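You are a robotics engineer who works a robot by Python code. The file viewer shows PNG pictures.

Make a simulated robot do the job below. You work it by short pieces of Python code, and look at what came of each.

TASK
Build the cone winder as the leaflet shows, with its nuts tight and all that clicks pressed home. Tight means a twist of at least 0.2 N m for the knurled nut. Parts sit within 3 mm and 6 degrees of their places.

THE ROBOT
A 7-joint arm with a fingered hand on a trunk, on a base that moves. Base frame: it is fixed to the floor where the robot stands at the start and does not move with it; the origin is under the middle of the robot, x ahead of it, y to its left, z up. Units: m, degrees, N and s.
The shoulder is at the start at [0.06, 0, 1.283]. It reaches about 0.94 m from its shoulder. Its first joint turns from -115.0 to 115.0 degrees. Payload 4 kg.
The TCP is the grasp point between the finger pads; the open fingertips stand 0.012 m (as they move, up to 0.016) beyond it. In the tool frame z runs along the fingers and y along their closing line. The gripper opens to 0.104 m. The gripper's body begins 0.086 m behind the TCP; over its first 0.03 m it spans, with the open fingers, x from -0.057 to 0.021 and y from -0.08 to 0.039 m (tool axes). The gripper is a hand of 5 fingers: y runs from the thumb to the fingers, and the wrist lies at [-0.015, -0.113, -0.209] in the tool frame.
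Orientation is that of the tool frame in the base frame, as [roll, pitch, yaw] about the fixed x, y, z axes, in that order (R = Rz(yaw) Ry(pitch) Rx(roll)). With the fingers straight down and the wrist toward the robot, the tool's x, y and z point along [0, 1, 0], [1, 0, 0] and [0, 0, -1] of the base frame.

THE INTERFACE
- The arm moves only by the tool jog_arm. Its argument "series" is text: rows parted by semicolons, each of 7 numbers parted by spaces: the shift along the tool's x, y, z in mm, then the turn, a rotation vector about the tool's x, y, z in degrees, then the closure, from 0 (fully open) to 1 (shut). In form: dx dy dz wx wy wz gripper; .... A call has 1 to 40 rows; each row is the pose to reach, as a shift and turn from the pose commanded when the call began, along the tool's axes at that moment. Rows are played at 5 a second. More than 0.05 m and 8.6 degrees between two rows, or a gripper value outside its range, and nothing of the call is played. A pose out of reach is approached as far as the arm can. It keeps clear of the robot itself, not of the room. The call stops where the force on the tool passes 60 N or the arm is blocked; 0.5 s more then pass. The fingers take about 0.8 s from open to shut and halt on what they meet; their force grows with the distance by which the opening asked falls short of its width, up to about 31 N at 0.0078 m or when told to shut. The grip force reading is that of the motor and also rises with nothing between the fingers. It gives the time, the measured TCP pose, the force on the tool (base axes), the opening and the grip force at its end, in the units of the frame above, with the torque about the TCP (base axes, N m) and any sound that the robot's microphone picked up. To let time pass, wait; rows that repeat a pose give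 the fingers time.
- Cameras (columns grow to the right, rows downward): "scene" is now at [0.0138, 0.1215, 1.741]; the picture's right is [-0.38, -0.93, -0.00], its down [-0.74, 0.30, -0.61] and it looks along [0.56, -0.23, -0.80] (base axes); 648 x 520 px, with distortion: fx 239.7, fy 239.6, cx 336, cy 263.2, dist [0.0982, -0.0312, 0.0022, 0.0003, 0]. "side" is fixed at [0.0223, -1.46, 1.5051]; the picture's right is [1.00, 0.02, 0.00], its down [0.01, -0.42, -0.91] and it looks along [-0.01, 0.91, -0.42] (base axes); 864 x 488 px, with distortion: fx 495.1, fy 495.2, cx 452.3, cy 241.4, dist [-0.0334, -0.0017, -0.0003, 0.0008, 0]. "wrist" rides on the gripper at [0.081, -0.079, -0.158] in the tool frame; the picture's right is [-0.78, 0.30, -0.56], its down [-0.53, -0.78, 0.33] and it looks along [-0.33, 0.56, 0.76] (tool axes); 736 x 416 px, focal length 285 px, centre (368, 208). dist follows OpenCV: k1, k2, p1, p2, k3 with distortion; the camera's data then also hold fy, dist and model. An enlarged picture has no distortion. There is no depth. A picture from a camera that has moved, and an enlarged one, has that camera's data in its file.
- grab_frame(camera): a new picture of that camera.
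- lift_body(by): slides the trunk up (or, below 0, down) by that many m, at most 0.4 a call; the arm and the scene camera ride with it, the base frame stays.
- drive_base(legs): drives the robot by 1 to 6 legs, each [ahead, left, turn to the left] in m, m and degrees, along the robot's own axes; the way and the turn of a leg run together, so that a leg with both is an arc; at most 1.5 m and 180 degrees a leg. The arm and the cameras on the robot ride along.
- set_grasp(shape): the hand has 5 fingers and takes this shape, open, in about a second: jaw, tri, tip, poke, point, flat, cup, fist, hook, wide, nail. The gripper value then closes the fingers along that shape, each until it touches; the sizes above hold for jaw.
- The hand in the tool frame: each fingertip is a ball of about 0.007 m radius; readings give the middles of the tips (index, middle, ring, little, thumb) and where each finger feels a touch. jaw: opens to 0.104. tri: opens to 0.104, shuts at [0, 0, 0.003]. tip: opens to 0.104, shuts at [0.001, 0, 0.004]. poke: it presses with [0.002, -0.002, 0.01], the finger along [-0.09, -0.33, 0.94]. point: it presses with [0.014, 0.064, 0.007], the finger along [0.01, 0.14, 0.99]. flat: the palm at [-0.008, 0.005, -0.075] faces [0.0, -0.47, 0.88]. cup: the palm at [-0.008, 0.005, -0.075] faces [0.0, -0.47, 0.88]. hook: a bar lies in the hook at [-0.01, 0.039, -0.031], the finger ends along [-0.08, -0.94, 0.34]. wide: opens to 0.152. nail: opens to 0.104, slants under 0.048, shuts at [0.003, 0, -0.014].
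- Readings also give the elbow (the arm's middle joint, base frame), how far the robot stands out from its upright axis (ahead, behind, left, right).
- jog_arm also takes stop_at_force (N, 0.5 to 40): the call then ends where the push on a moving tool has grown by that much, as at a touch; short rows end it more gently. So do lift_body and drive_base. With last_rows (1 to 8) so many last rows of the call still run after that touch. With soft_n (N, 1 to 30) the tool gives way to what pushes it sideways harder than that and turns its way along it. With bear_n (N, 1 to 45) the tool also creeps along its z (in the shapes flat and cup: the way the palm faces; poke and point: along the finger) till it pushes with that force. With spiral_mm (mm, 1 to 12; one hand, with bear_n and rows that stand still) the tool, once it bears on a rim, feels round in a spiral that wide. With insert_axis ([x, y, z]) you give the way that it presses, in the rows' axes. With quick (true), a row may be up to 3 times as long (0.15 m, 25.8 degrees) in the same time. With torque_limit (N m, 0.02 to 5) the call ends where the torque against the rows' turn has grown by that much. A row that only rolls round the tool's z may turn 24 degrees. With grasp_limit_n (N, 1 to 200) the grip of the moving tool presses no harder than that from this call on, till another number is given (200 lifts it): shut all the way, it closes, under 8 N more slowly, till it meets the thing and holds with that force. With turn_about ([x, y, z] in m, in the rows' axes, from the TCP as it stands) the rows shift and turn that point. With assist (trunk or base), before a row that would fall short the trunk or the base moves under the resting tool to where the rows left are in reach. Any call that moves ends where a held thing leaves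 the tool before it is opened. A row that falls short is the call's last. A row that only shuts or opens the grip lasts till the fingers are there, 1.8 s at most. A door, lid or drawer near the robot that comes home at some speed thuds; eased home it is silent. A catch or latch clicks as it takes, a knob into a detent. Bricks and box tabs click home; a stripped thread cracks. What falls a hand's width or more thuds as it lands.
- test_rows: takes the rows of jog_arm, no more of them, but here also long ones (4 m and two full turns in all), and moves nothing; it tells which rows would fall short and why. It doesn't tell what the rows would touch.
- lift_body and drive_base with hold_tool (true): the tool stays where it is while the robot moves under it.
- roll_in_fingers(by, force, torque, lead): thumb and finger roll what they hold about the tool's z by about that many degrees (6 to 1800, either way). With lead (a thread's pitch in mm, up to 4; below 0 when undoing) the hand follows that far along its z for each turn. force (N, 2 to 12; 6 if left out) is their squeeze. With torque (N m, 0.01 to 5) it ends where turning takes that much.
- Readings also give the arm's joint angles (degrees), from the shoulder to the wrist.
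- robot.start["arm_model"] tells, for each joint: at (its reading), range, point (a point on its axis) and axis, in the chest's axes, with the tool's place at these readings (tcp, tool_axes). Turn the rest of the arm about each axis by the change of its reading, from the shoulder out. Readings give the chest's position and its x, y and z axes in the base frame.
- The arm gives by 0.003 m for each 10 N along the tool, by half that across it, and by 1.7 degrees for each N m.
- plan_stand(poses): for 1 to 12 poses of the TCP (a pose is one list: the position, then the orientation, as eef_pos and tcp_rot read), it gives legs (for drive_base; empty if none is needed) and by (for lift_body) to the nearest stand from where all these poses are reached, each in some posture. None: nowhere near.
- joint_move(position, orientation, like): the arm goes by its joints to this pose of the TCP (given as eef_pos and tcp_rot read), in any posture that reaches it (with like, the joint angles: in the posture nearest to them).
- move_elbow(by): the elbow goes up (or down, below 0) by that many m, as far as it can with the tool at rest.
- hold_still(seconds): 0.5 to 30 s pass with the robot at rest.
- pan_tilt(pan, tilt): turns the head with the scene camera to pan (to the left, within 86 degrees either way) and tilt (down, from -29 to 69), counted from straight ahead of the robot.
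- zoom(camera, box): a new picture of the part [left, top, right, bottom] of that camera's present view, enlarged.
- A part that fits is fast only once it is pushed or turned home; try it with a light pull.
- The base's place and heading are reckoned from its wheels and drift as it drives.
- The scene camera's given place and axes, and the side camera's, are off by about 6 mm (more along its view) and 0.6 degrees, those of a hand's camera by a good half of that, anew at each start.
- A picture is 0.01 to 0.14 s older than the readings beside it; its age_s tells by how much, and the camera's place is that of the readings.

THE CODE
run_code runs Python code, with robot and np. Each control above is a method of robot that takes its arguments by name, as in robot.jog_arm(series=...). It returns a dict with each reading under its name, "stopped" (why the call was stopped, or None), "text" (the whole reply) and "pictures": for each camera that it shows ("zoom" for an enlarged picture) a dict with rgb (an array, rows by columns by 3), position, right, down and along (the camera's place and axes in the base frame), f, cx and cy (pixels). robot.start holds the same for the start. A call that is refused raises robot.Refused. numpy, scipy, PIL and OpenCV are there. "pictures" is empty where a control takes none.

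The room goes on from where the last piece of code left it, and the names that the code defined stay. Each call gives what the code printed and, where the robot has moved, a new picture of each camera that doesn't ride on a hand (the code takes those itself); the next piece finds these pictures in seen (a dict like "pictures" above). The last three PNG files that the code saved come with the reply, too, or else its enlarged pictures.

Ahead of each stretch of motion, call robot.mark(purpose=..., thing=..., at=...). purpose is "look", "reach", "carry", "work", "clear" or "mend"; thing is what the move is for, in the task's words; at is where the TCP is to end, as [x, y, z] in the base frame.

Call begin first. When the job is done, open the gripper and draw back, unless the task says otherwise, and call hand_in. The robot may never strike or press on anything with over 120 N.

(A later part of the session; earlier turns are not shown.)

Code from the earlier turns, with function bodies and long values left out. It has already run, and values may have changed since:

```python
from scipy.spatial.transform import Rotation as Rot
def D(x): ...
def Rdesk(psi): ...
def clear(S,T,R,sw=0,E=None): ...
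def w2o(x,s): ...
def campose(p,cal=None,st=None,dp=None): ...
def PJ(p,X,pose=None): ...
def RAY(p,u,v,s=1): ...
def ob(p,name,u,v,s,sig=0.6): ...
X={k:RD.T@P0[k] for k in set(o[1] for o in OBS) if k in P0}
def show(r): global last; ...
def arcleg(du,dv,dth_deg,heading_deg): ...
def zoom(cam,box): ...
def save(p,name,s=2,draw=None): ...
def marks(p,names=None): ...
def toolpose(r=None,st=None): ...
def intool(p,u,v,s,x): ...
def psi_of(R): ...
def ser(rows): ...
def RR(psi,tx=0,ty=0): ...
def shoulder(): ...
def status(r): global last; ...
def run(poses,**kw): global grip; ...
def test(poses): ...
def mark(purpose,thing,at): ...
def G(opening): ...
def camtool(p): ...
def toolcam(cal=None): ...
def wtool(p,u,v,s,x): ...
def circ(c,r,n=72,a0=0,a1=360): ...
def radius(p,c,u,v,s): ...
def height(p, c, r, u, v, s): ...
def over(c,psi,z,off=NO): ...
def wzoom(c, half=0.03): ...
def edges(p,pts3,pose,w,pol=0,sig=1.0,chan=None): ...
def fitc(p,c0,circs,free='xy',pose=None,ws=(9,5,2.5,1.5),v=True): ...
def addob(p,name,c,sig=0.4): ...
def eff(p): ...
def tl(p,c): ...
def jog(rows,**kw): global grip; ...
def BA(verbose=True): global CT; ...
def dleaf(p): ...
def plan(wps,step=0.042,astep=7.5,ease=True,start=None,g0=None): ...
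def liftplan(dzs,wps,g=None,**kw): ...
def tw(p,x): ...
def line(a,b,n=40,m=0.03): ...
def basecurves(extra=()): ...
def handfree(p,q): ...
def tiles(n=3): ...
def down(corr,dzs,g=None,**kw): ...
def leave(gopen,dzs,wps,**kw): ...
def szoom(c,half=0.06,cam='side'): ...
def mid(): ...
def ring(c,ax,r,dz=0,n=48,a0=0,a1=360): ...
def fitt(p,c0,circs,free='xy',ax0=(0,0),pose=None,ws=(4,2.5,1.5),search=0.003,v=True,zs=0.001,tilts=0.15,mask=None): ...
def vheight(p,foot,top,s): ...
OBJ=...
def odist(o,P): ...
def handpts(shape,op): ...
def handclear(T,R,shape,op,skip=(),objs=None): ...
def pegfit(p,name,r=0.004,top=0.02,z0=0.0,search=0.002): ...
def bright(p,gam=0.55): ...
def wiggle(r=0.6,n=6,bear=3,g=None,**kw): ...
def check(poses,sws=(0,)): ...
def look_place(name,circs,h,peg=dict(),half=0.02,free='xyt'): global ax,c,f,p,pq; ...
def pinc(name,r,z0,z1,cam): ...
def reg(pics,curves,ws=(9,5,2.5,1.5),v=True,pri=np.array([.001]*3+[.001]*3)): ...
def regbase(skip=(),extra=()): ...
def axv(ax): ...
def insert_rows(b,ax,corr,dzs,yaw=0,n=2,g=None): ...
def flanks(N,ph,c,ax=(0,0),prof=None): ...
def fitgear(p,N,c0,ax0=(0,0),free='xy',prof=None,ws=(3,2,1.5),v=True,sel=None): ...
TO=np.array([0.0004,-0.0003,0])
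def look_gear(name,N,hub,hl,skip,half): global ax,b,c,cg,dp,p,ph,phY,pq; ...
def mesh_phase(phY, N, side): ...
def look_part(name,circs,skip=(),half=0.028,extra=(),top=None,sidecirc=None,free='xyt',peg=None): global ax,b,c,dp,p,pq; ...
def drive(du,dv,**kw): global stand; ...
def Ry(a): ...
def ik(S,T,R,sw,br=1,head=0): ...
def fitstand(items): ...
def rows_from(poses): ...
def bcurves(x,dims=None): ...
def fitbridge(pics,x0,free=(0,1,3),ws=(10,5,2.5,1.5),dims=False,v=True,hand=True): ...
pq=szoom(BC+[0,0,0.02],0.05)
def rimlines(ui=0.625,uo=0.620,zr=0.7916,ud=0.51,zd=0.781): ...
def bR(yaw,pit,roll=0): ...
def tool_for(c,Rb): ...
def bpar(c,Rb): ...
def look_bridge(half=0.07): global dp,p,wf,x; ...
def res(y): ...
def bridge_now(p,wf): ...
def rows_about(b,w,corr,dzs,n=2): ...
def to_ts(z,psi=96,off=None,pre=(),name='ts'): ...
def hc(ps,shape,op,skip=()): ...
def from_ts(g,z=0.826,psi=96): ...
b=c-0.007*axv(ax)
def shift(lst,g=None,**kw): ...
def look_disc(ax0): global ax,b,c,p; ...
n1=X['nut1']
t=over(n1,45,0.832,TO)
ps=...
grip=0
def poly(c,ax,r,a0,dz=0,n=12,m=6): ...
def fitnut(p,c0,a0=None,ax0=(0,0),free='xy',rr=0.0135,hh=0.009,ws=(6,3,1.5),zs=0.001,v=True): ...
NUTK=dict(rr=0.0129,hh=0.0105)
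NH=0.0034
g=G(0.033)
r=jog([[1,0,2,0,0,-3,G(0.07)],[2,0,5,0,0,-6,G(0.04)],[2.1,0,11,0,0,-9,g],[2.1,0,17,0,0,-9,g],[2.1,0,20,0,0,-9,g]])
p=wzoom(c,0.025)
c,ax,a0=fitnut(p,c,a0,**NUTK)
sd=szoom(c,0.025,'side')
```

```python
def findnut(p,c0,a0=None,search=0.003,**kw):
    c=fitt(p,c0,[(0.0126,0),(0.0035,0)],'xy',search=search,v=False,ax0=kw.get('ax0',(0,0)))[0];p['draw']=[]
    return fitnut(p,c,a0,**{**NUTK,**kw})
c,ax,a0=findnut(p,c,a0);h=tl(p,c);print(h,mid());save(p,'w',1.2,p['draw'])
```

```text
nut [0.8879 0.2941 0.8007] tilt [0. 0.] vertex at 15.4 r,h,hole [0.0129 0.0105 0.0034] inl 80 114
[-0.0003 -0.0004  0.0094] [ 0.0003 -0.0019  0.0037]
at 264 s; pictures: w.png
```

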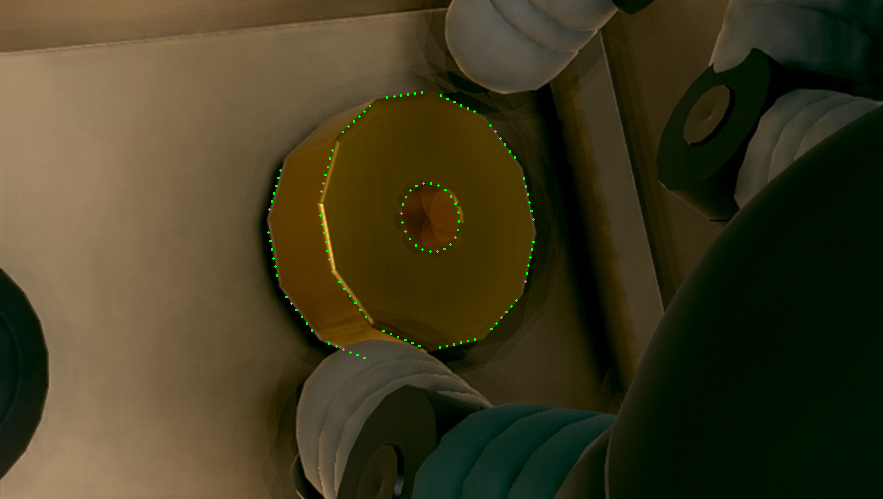

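```python
g=grip;a=[-0.6,0.9]
r=jog([[*a,3,0,0,0,g],[*a,7,0,0,0,g],[*a,9.8,0,0,0,g]],stop_at_force=3)
r=jog([[0,0,0,0,0,0,1]],grasp_limit_n=8)
p=wzoom(c,0.025);c,ax,a0=findnut(p,c,a0);held=tl(p,c);print(held,mid())
if sum(t is not None for t in r.get('touch',[]))>=2 and r['opening']>0.015:
    mark('carry','knurled nut',over(X['sR'],48,0.85,TO))
    r=down((0,0),[-5,-14,-24])
    T,R=toolpose();p=wzoom(T+R@held,0.025);c,ax,a0=findnut(p,tw(p,held),a0,free='xyt');held=tl(p,c);print(held)
save(p,'w',1.5,p['draw'])
sd=szoom(c,0.025,'side');save(sd,'sd',1.3,[(PJ(sd,cv_),(0,255,0)) for dz in(0,-0.0105) for cv_ in poly(c,ax,0.0129,a0,dz)])
```

```text
t264.8 stop=None TCP [0.8875 0.2958 0.802 ] psi 54.0 tilt [-0.1  0.2] F [-0.9  0.5 -0.3] tq [0.02, 0.01, 0.01] open 0.0328 gf 0.0
   q [23.8, 93.2, 29.7, 55.2, 16.1, 25.7, -95.3] elbow [0.604 0.141 1.271] chest z 1.291 L 0.620 leaf 0.187 shelf 0.148 cam 0.148 tips [0.0, 0.0239, 0.0041] [0.0002, -0.0252, 0.0029]
    {"joints allow a turn about the tool's z of": [160.0, -40.0]}
t266.3 stop=None TCP [0.8875 0.2956 0.8019] psi 54.0 tilt [-0.1  0.2] F [-0.   0.5 -0.5] tq [0.0, -0.01, 0.04] open 0.0216 gf 8.2
   q [23.8, 93.2, 29.8, 55.2, 16.1, 25.6, -95.4] elbow [0.605 0.136 1.272] chest z 1.291 L 0.620 leaf 0.188 shelf 0.147 cam 0.148 tips [0.0016, 0.0169, 0.0043] [-0.0007, -0.0178, 0.0014]
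    {'mean force': [-0.23, -0.03, 0.11], 'touch': [[0.0003, 0.0117, 0.0046], None, None, None, [0.0009, -0.0115, 0.0037]], "joints allow a turn about the tool's z of": [160.0, -40.0]}
nut [0.889  0.2943 0.8007] tilt [0. 0.] vertex at 12.5 r,h,hole [0.0129 0.0105 0.0034] inl 57 93
[-0.0002  0.0003  0.    ] [ 0.0005 -0.0005  0.0029]
t267.4 stop=None TCP [0.8867 0.2947 0.823 ] psi 54.0 tilt [-0.1  0.1] F [ 0.9  0.2 -0.2] tq [0.03, 0.03, -0.02] open 0.0211 gf 8.3
   q [24.4, 89.8, 29.6, 58.6, 16.1, 25.3, -94.2] elbow [0.603 0.134 1.292] chest z 1.291 L 0.610 leaf 0.191 shelf 0.135 cam 0.142 tips [0.0016, 0.0169, 0.0043] [-0.0007, -0.0178, 0.0014]
    {'touch': [[0.0009, 0.0118, 0.0033], None, None, None, [0.0013, -0.0122, 0.0031]], "joints allow a turn about the tool's z of": [170.0, -50.0]}
nut [0.8895 0.2944 0.8221] tilt [-2.   2.8] vertex at 10.4 r,h,hole [0.0129 0.0105 0.0034] inl 67 105
[-0.0005  0.0004  0.    ]
at 267 s; pictures: scene, side, w.png, sd.png
```

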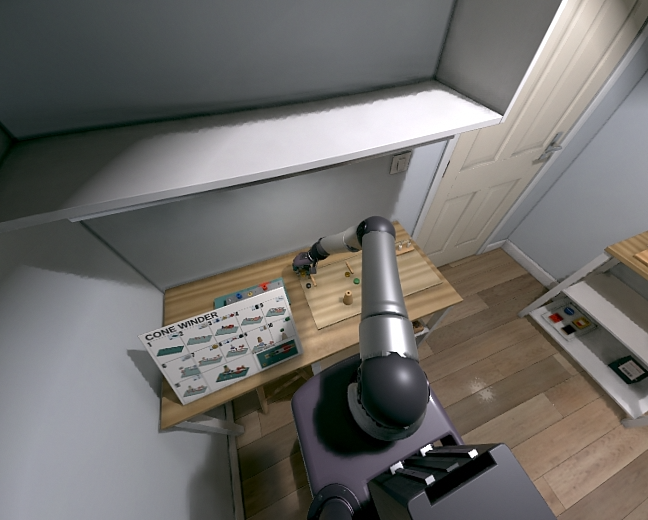

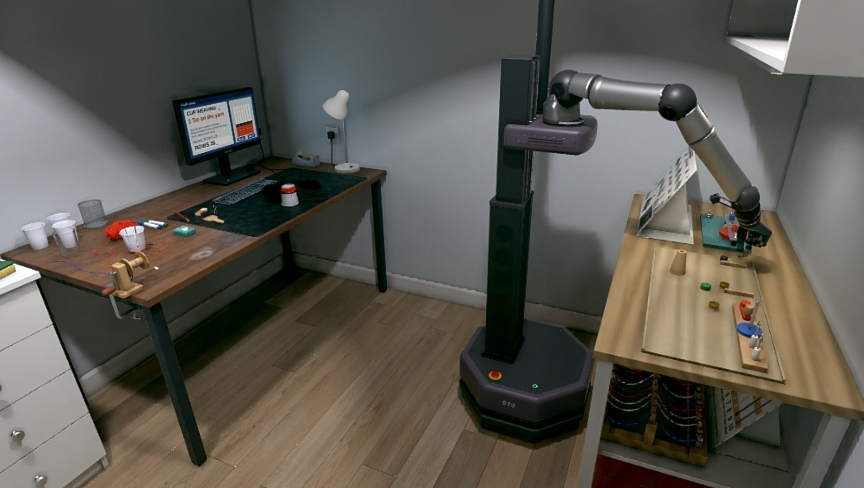

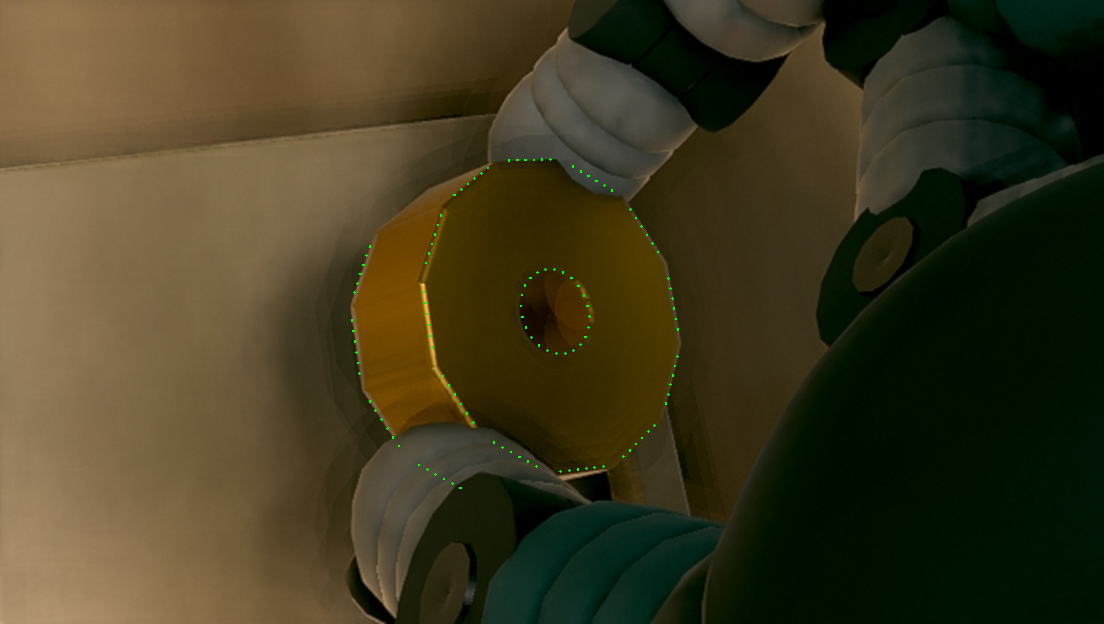

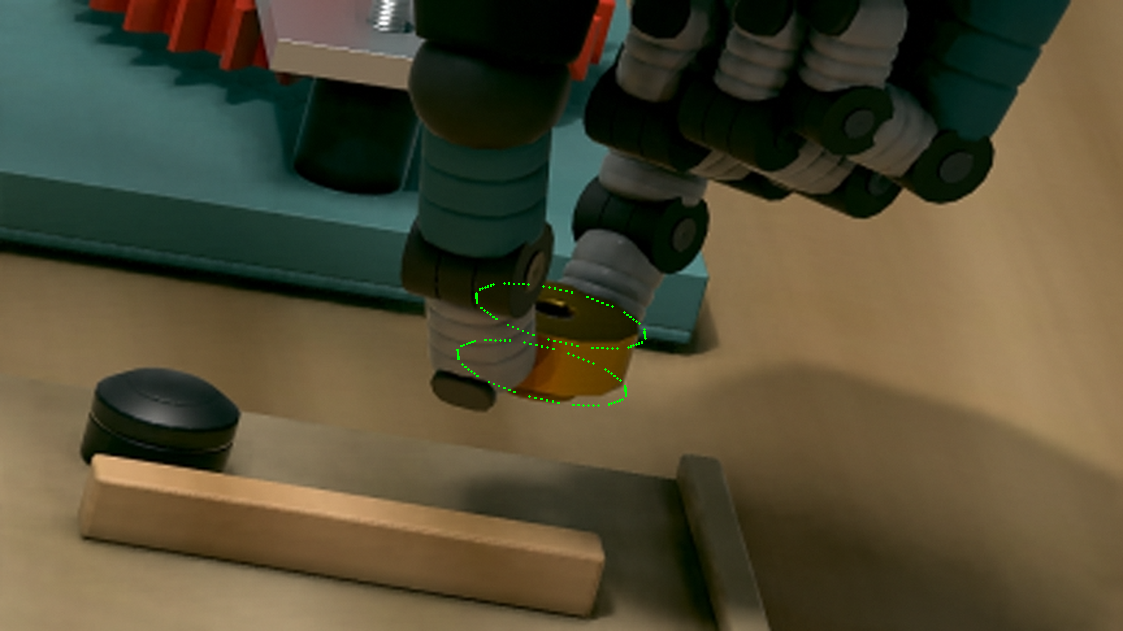

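```python
del OBJ['nut1']
t=over(X['sR'],50,0.8575,held)
ps=plan([(0.885,0.31,0.852,53,1),(0.877,0.385,0.866,50.5,1),(*t,1)],step=0.035)
check(ps,(0,30));hc(ps,'tip',0.022)
r=run(ps)
def fitnut2(pics,c0,a0,ax0=(0,0),free='xyzt',ws=(5,2.5,1.5),wt=None):
    y0=np.r_[c0,ax0,np.radians(a0),NUTK['rr'],NUTK['hh'],NH];y=y0.copy();idx=[0,1,5]+[2]*('z' in free)+[3,4]*('t' in free)+[6,7,8]*('r' in free)
    pri=np.array([.01,.01,.002,.3,.3,1,.001,.002,.001]);poses=[campose(q) for q in pics]
    def allc(y,li): return poly(y[:3],y[3:5],y[6],np.degrees(y[5]))+[ring(y[:3],y[3:5],y[8],0,24)]+[poly(y[:3],y[3:5],y[6],np.degrees(y[5]),-y[7])[i] for i in li]
    for w_ in ws:
        L=[]
        for q,pose in zip(pics,poses):
            az=np.degrees(np.arctan2(*(pose[0]-y[:3])[[1,0]]));li=[i for i in range(12) if abs((np.degrees(y[5])+15+30*i-az+180)%360-180)<62]
            L.append((q,pose,li,[edges(q,cv_,pose,w_*(1 if q['cam']=='wrist' else 0.6)) for cv_ in allc(y,li)]))
        def res(d):
            yy=y.copy();yy[idx]+=d
            return np.r_[np.concatenate([np.sum((PJ(q,cv_,pose)-e[0])*e[1],1)[e[2]] for q,pose,li,E in L for cv_,e in zip(allc(yy,li),E)]),(yy-y0)/pri*0.7]
        s=least_squares(res,np.zeros(len(idx)),x_scale=[1e-4 if i not in(3,4,5) else .01 for i in idx],loss='cauchy',f_scale=max(0.4,w_/5));y[idx]+=s.x
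    for q,pose,li,E in L: q['draw']=[(PJ(q,cv_,pose),(0,255,0)) for cv_ in allc(y,li)]
    e=s.fun[:-9];print('nut',y[:3],'tilt',np.round(np.degrees(y[3:5]),1),'vertex %.1f'%(np.degrees(y[5])%30),'r,h,hole',y[6:],'inl',int((np.abs(e)<0.6).sum()),len(e))
    return y[:3],y[3:5],np.degrees(y[5])%30
def look_nut(name,da=0,free='xyt',skip=('ts','sR','sL')):
    global p,pq,c,ax,a0,b
    T,R=toolpose();dp=regbase(skip)
    p=wzoom(T+R@(held+[0,0,0.012]),0.03);p['dp']=dp
    c,ax,a0=findnut(p,tw(p,held),a0+da,free=free);print('held',tl(p,c))
    b=c-0.013*axv(ax);print('bottom err mm',(b-X[name+'T'])*1e3)
    top=X[name+'T'];cam=campose(p)[0]
    save(bright(p),'a',1.5,p['draw']+[(PJ(p,c_),(255,0,0)) for c_ in pinc(name,0.003,top[2]-X[name][2]-0.014,top[2]-X[name][2]-0.001,cam)])
    pq=szoom(b,0.02);cam=campose(pq)[0]
    save(bright(pq),'b',1.8,[(PJ(pq,cv_),(0,255,0)) for dz in(0,-NUTK['hh']) for cv_ in poly(c,ax,0.0129,a0,dz)]+[(PJ(pq,c_),(255,0,0)) for c_ in pinc(name,0.003,top[2]-X[name][2]-0.014,top[2]-X[name][2]-0.001,cam)+[circ(top,0.002,12)]])
look_nut('sR',-4,'xytr')
```

```text
sw 0 rows 6 Lmax 0.602  forearm-leaflet 0.089  shelf 0.073  cam 0.043
sw 30 rows 6 Lmax 0.602  forearm-leaflet 0.092  shelf 0.091  cam 0.043
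hand [(np.int64(5), np.float64(14.4), 'sR', 'index'), (np.int64(4), np.float64(15.5), 'sR', 'index'), (np.int64(3), np.float64(23.8), 'sR', 'index')]
t269.2 stop=None TCP [0.8755 0.4118 0.86  ] psi 50.2 tilt [0.2 0.1] F [ 0.8  0.4 -0.5] tq [0.02, 0.0, 0.01] open 0.0211 gf 7.9
   q [13.8, 82.5, 29.2, 69.7, 19.3, 12.0, -82.5] elbow [0.622 0.197 1.335] chest z 1.291 L 0.575 leaf 0.094 shelf 0.095 cam 0.045 tips [0.0016, 0.0169, 0.0043] [-0.0007, -0.0178, 0.0014]
    {'touch': [[0.0001, 0.0121, 0.0035], None, None, None, [0.0008, -0.0124, 0.0029]], "joints allow a turn about the tool's z of": [160.0, -70.0]}
reg dp [ 0.33 -0.36 -0.79] [-0.016  0.012  0.02 ] n 168 inl 168 med 0.24
nut [0.8756 0.4111 0.8582] tilt [-0.8  2.2] vertex at 6.8 r,h,hole [0.013  0.0093 0.0033] inl 105 113
held [-0.0003  0.0002  0.    ]
bottom err mm [1.4012 0.1405 7.1598]
at 269 s; pictures: scene, side, a.png, b.png
```

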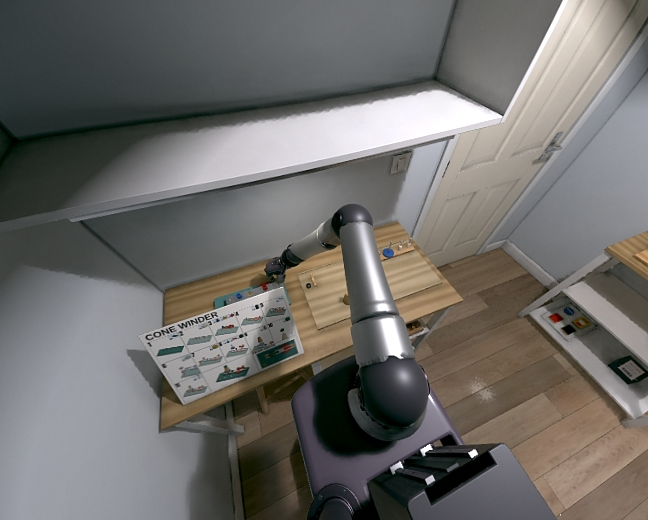

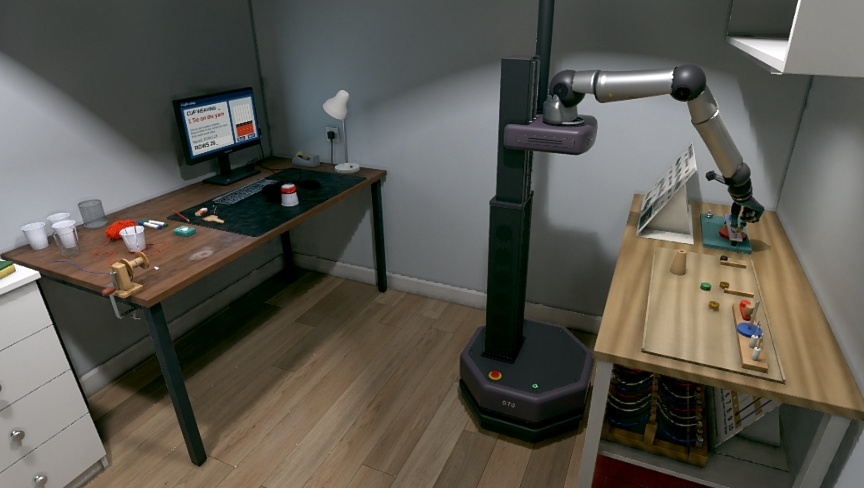

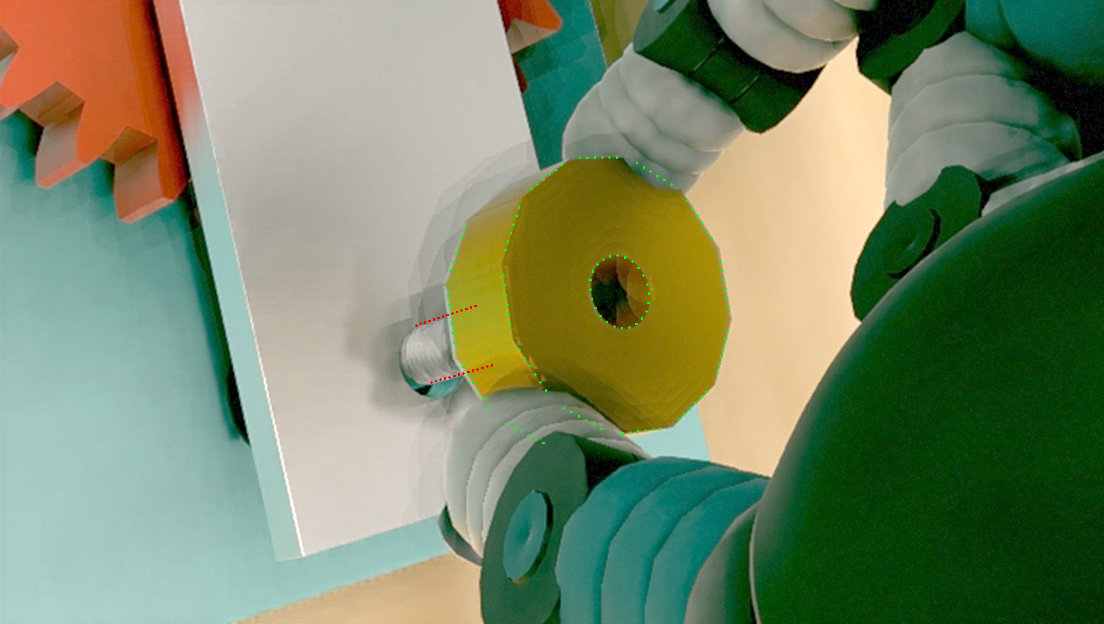

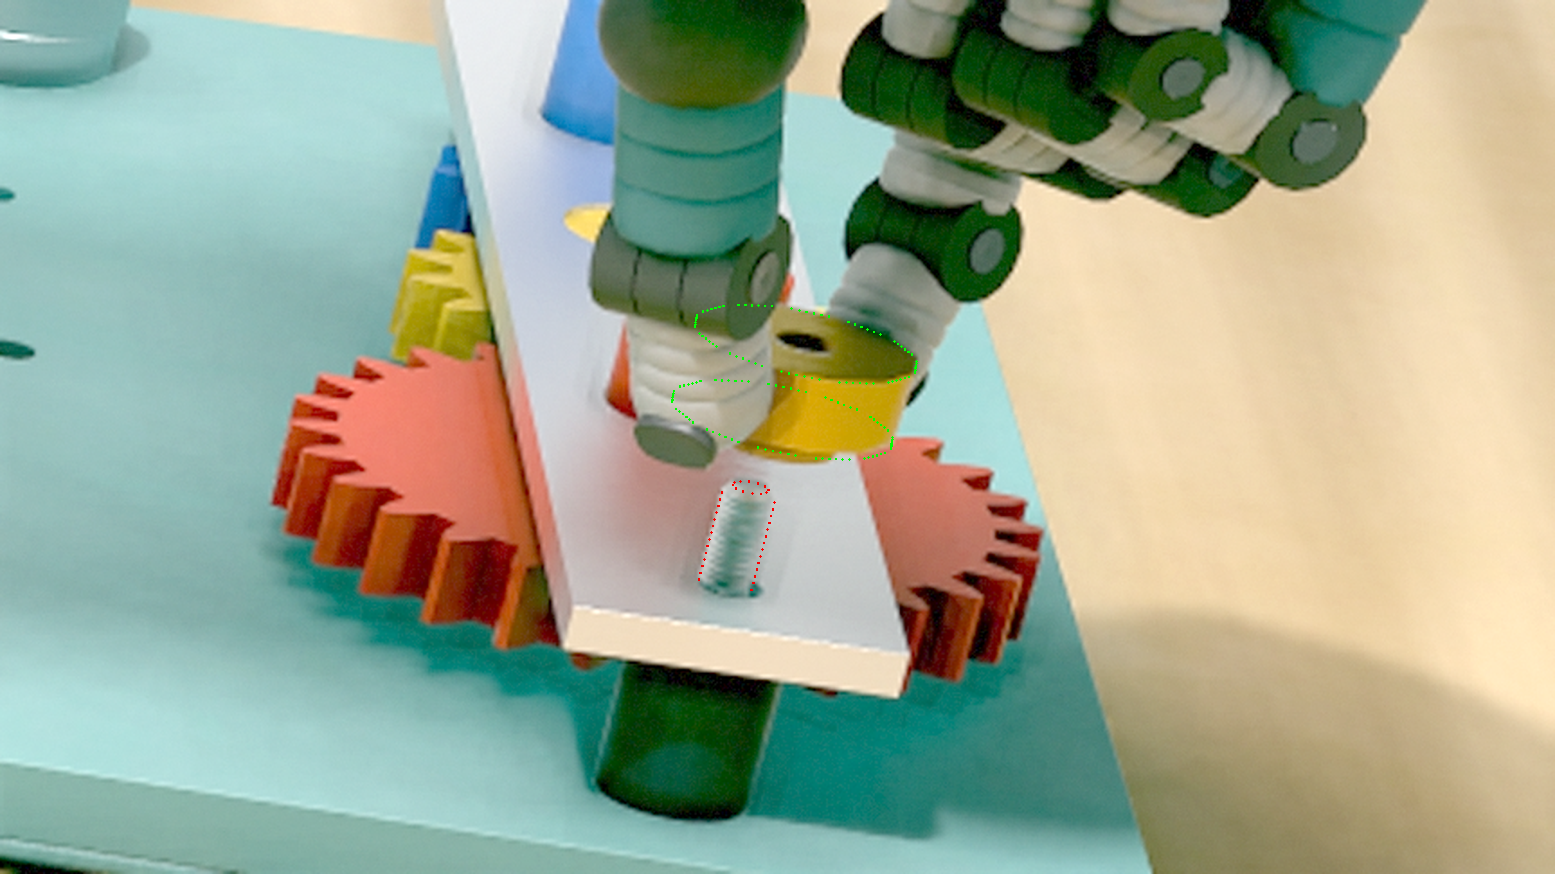

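```python
NUTK=dict(rr=0.013,hh=0.0092);NH=0.0033
r=shift([(-0.9,-0.1,2),(-1.35,-0.2,4),(-1.35,-0.2,5.5)],stop_at_force=2)
look_nut('sR')
```

```text
t270.2 stop=None TCP [0.8743 0.4107 0.8529] psi 50.2 tilt [0.2 0.1] F [ 0.1 -0.3 -0.7] tq [-0.03, 0.01, -0.04] open 0.0211 gf 8.2
   q [14.1, 83.2, 29.5, 69.5, 19.1, 11.8, -83.0] elbow [0.62  0.193 1.333] chest z 1.291 L 0.576 leaf 0.093 shelf 0.097 cam 0.047 tips [0.0016, 0.0169, 0.0043] [-0.0007, -0.0178, 0.0014]
    {'touch': [[-0.0005, 0.0126, 0.0046], None, None, None, [0.0002, -0.0112, 0.0025]], "joints allow a turn about the tool's z of": [160.0, -70.0]}
reg dp [-0.77  0.54  0.35] [-0.036 -0.014 -0.022] n 168 inl 168 med 0.24
nut [0.8742 0.4099 0.8533] tilt [-0.8  2.4] vertex at 7.1 r,h,hole [0.013  0.0092 0.0033] inl 103 112
held [-0.0003  0.0002  0.    ]
bottom err mm [-0.027 -1.019  2.274]
at 270 s; pictures: scene, side, a.png, b.png
```

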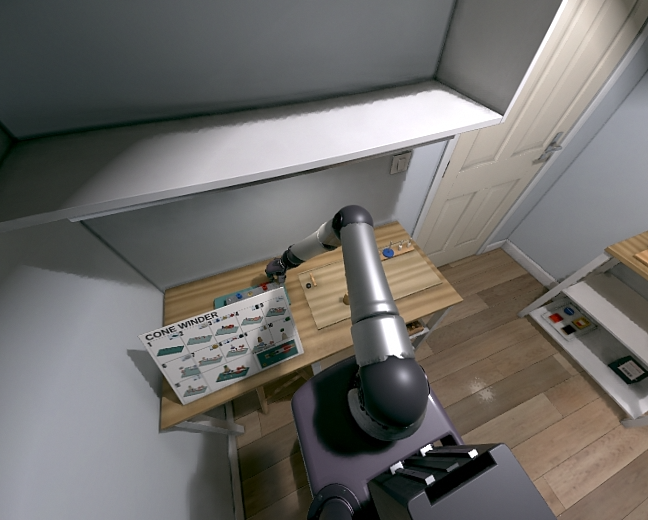

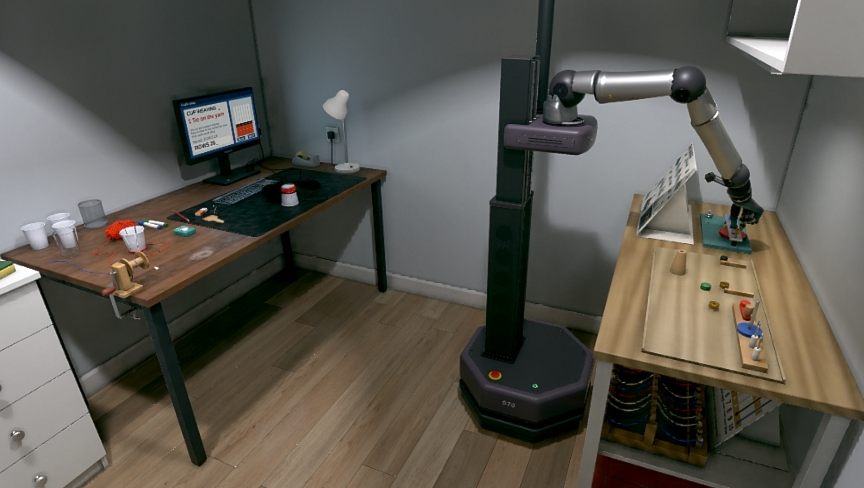

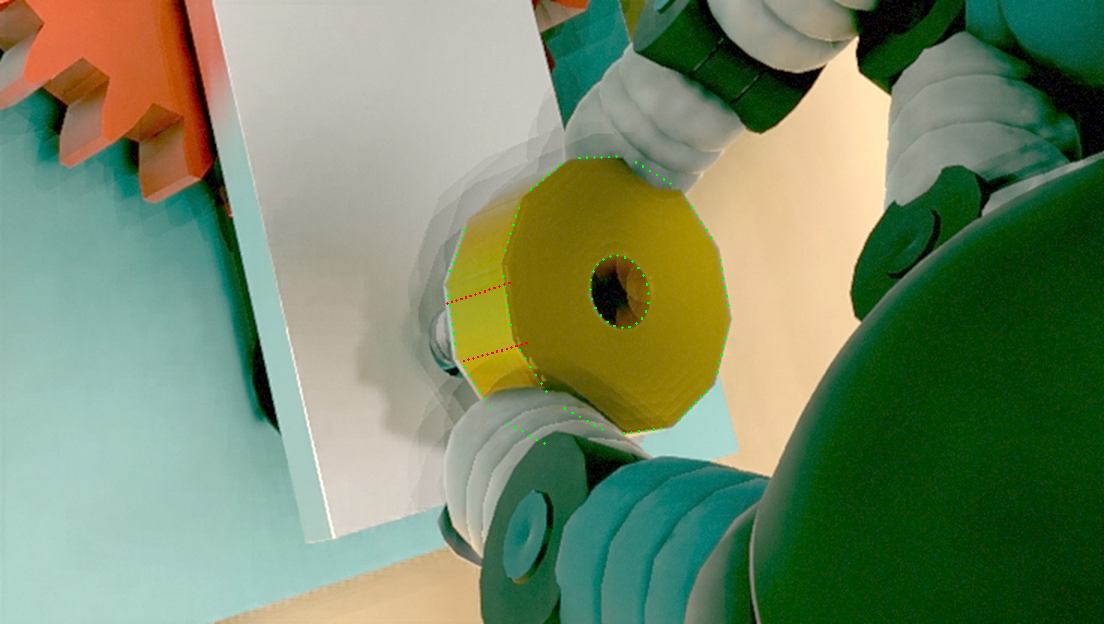

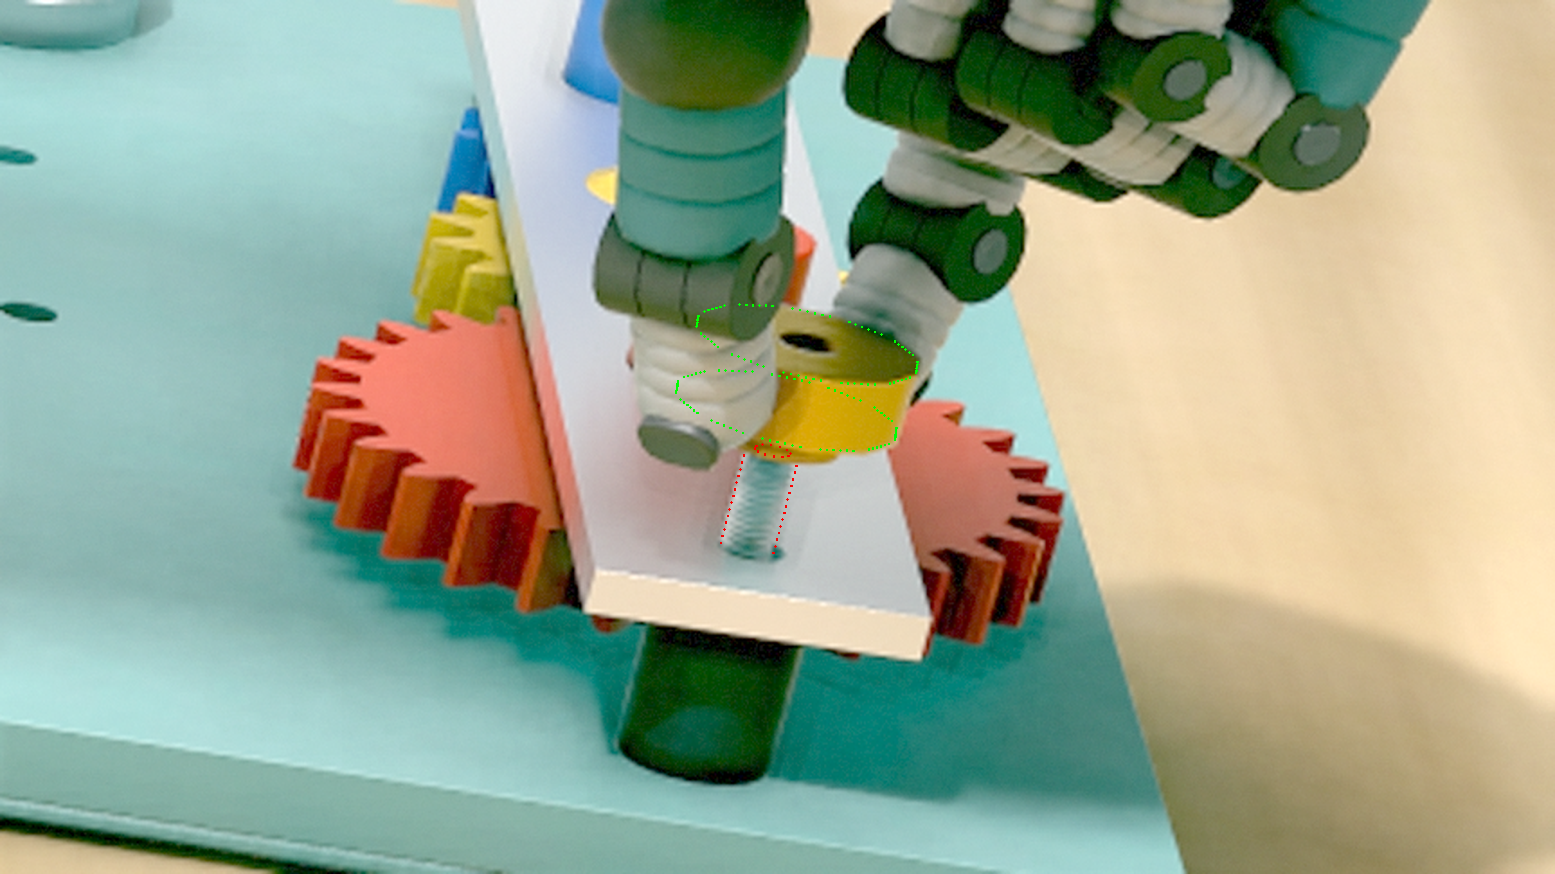

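```python
r=shift([(0,0.9,0.7),(0,0.9,1.7),(0,0.9,2.9),(0,0.9,4.1),(0,0.9,5.3),(0,0.9,6.5),(0,0.9,7.7)],stop_at_force=2)
look_nut('sR')
```

```text
t271.9 stop=None TCP [0.874  0.4116 0.8469] psi 50.2 tilt [0.2 0.1] F [-0.1 -0.   0.3] tq [0.03, 0.0, 0.0] open 0.0211 gf 8.0
   q [14.1, 84.3, 29.7, 68.8, 18.8, 11.5, -83.3] elbow [0.619 0.194 1.325] chest z 1.291 L 0.578 leaf 0.091 shelf 0.103 cam 0.050 tips [0.0016, 0.0169, 0.0043] [-0.0007, -0.0178, 0.0014]
    {'touch': [[-0.0003, 0.0119, 0.0034], None, None, None, [0.0007, -0.012, 0.0031]], "joints allow a turn about the tool's z of": [160.0, -70.0]}
reg dp [0.44 0.22 0.01] [-0.021 -0.005 -0.005] n 165 inl 164 med 0.24
nut [0.8733 0.4107 0.8457] tilt [-0.4  2.3] vertex at 6.7 r,h,hole [0.013  0.0092 0.0033] inl 89 111
held [-0.0003  0.0002  0.    ]
bottom err mm [-0.9739 -0.1264 -5.3394]
at 272 s; pictures: scene, side, a.png, b.png
```

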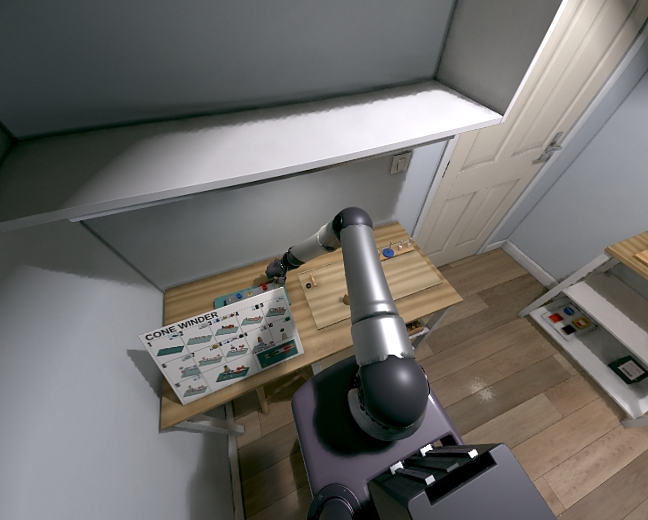

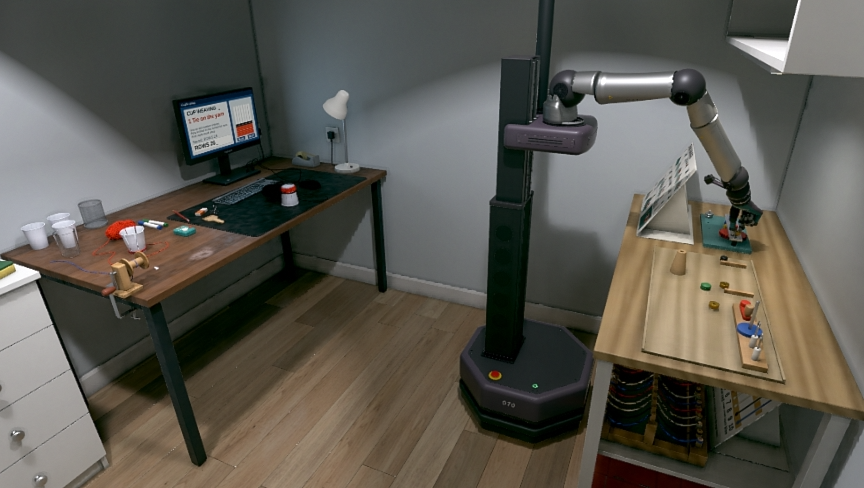

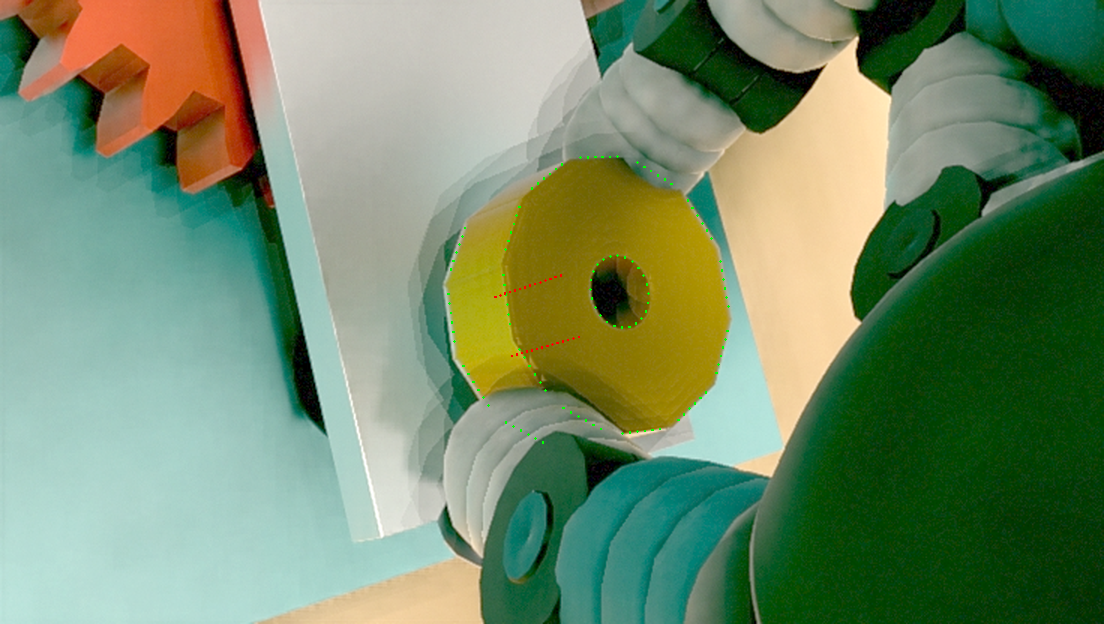

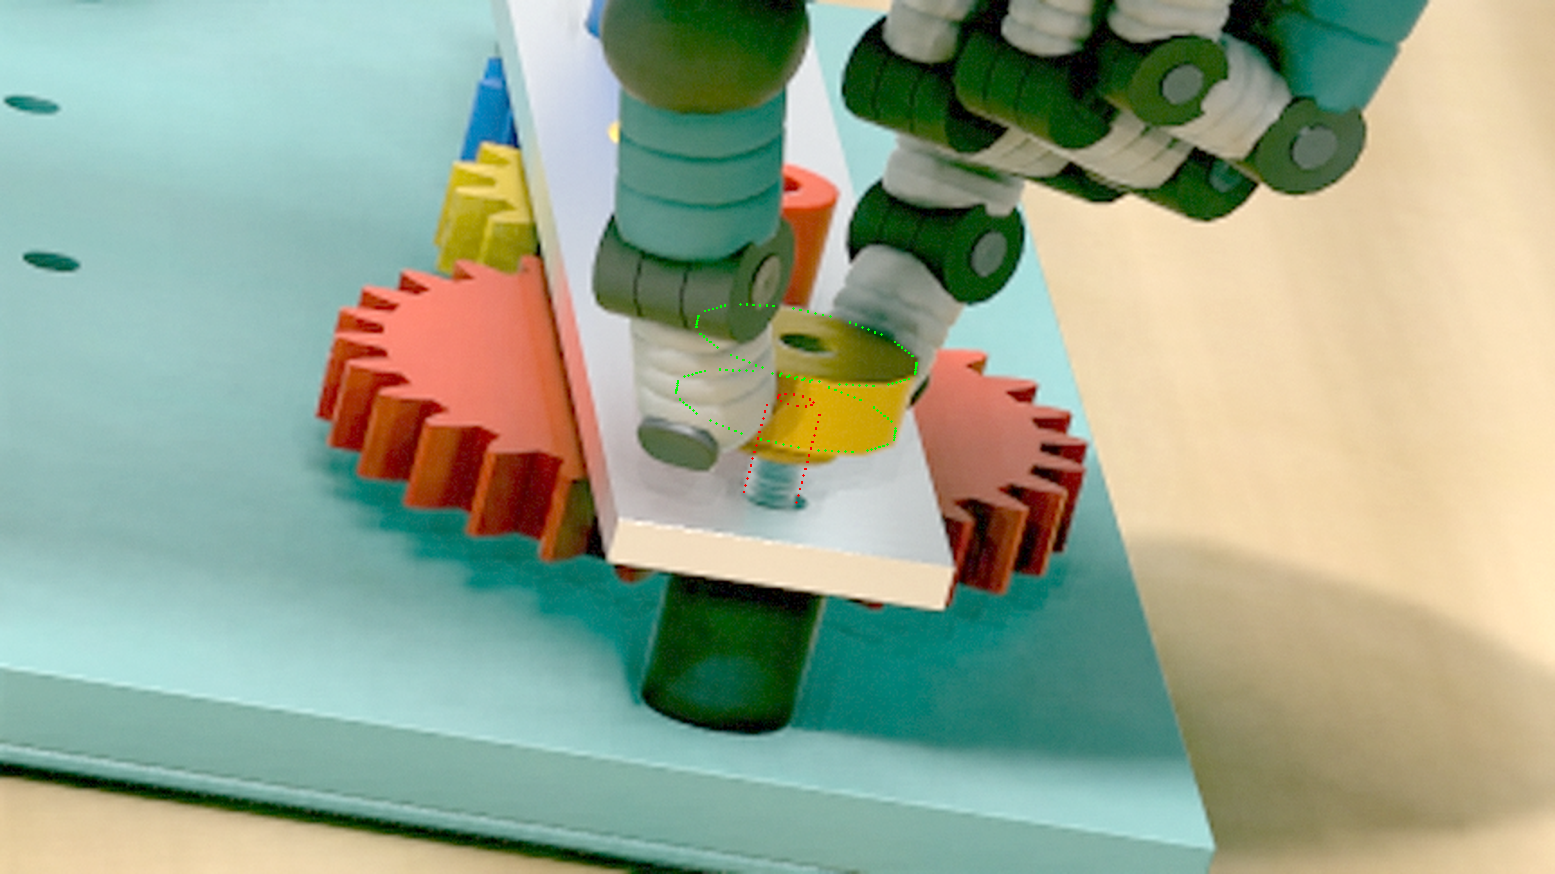

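```python
r=shift([(0.4,0,1.2),(0.5,0,2.5),(0.5,0,4),(0.5,0,5.5),(0.5,0,7),(0.5,0,8.5),(0.5,0,10)],stop_at_force=2.5)
look_nut('sR',free='xyzt')
```

```text
t273.5 stop=stopped in row 6: the force on the tool changed by as much as was asked; the commanded pose now lies on the row's line, as far along as the tool got TCP [0.8737 0.4114 0.8416] psi 50.2 tilt [0.1 0.1] F [-0.5  0.9 -0.1] tq [0.02, -0.01, -0.01] open 0.021 gf 8.0
   q [14.1, 85.0, 29.9, 68.2, 18.6, 11.5, -83.5] elbow [0.624 0.195 1.318] chest z 1.291 L 0.580 leaf 0.090 shelf 0.103 cam 0.052 tips [0.0013, 0.0162, 0.0039] [0.0007, -0.0179, 0.0026]
    {'touch': [[0.0001, 0.012, 0.0032], None, None, None, [0.0023, -0.0132, 0.003]], "joints allow a turn about the tool's z of": [150.0, -60.0], 'stopped in row 6': "the force on the tool changed by as much as was asked; the commanded pose now lies on the row's line, as far along as the tool got"}
reg dp [-0.29  0.36 -0.19] [-0.047 -0.008 -0.009] n 162 inl 162 med 0.24
nut [0.8737 0.4105 0.8416] tilt [0.3 0.2] vertex at 7.2 r,h,hole [0.013  0.0092 0.0033] inl 97 106
held [-0.0001 -0.0001  0.0001]
bottom err mm [-0.0536 -0.1252 -9.3902]
at 274 s; pictures: scene, side, a.png, b.png
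```

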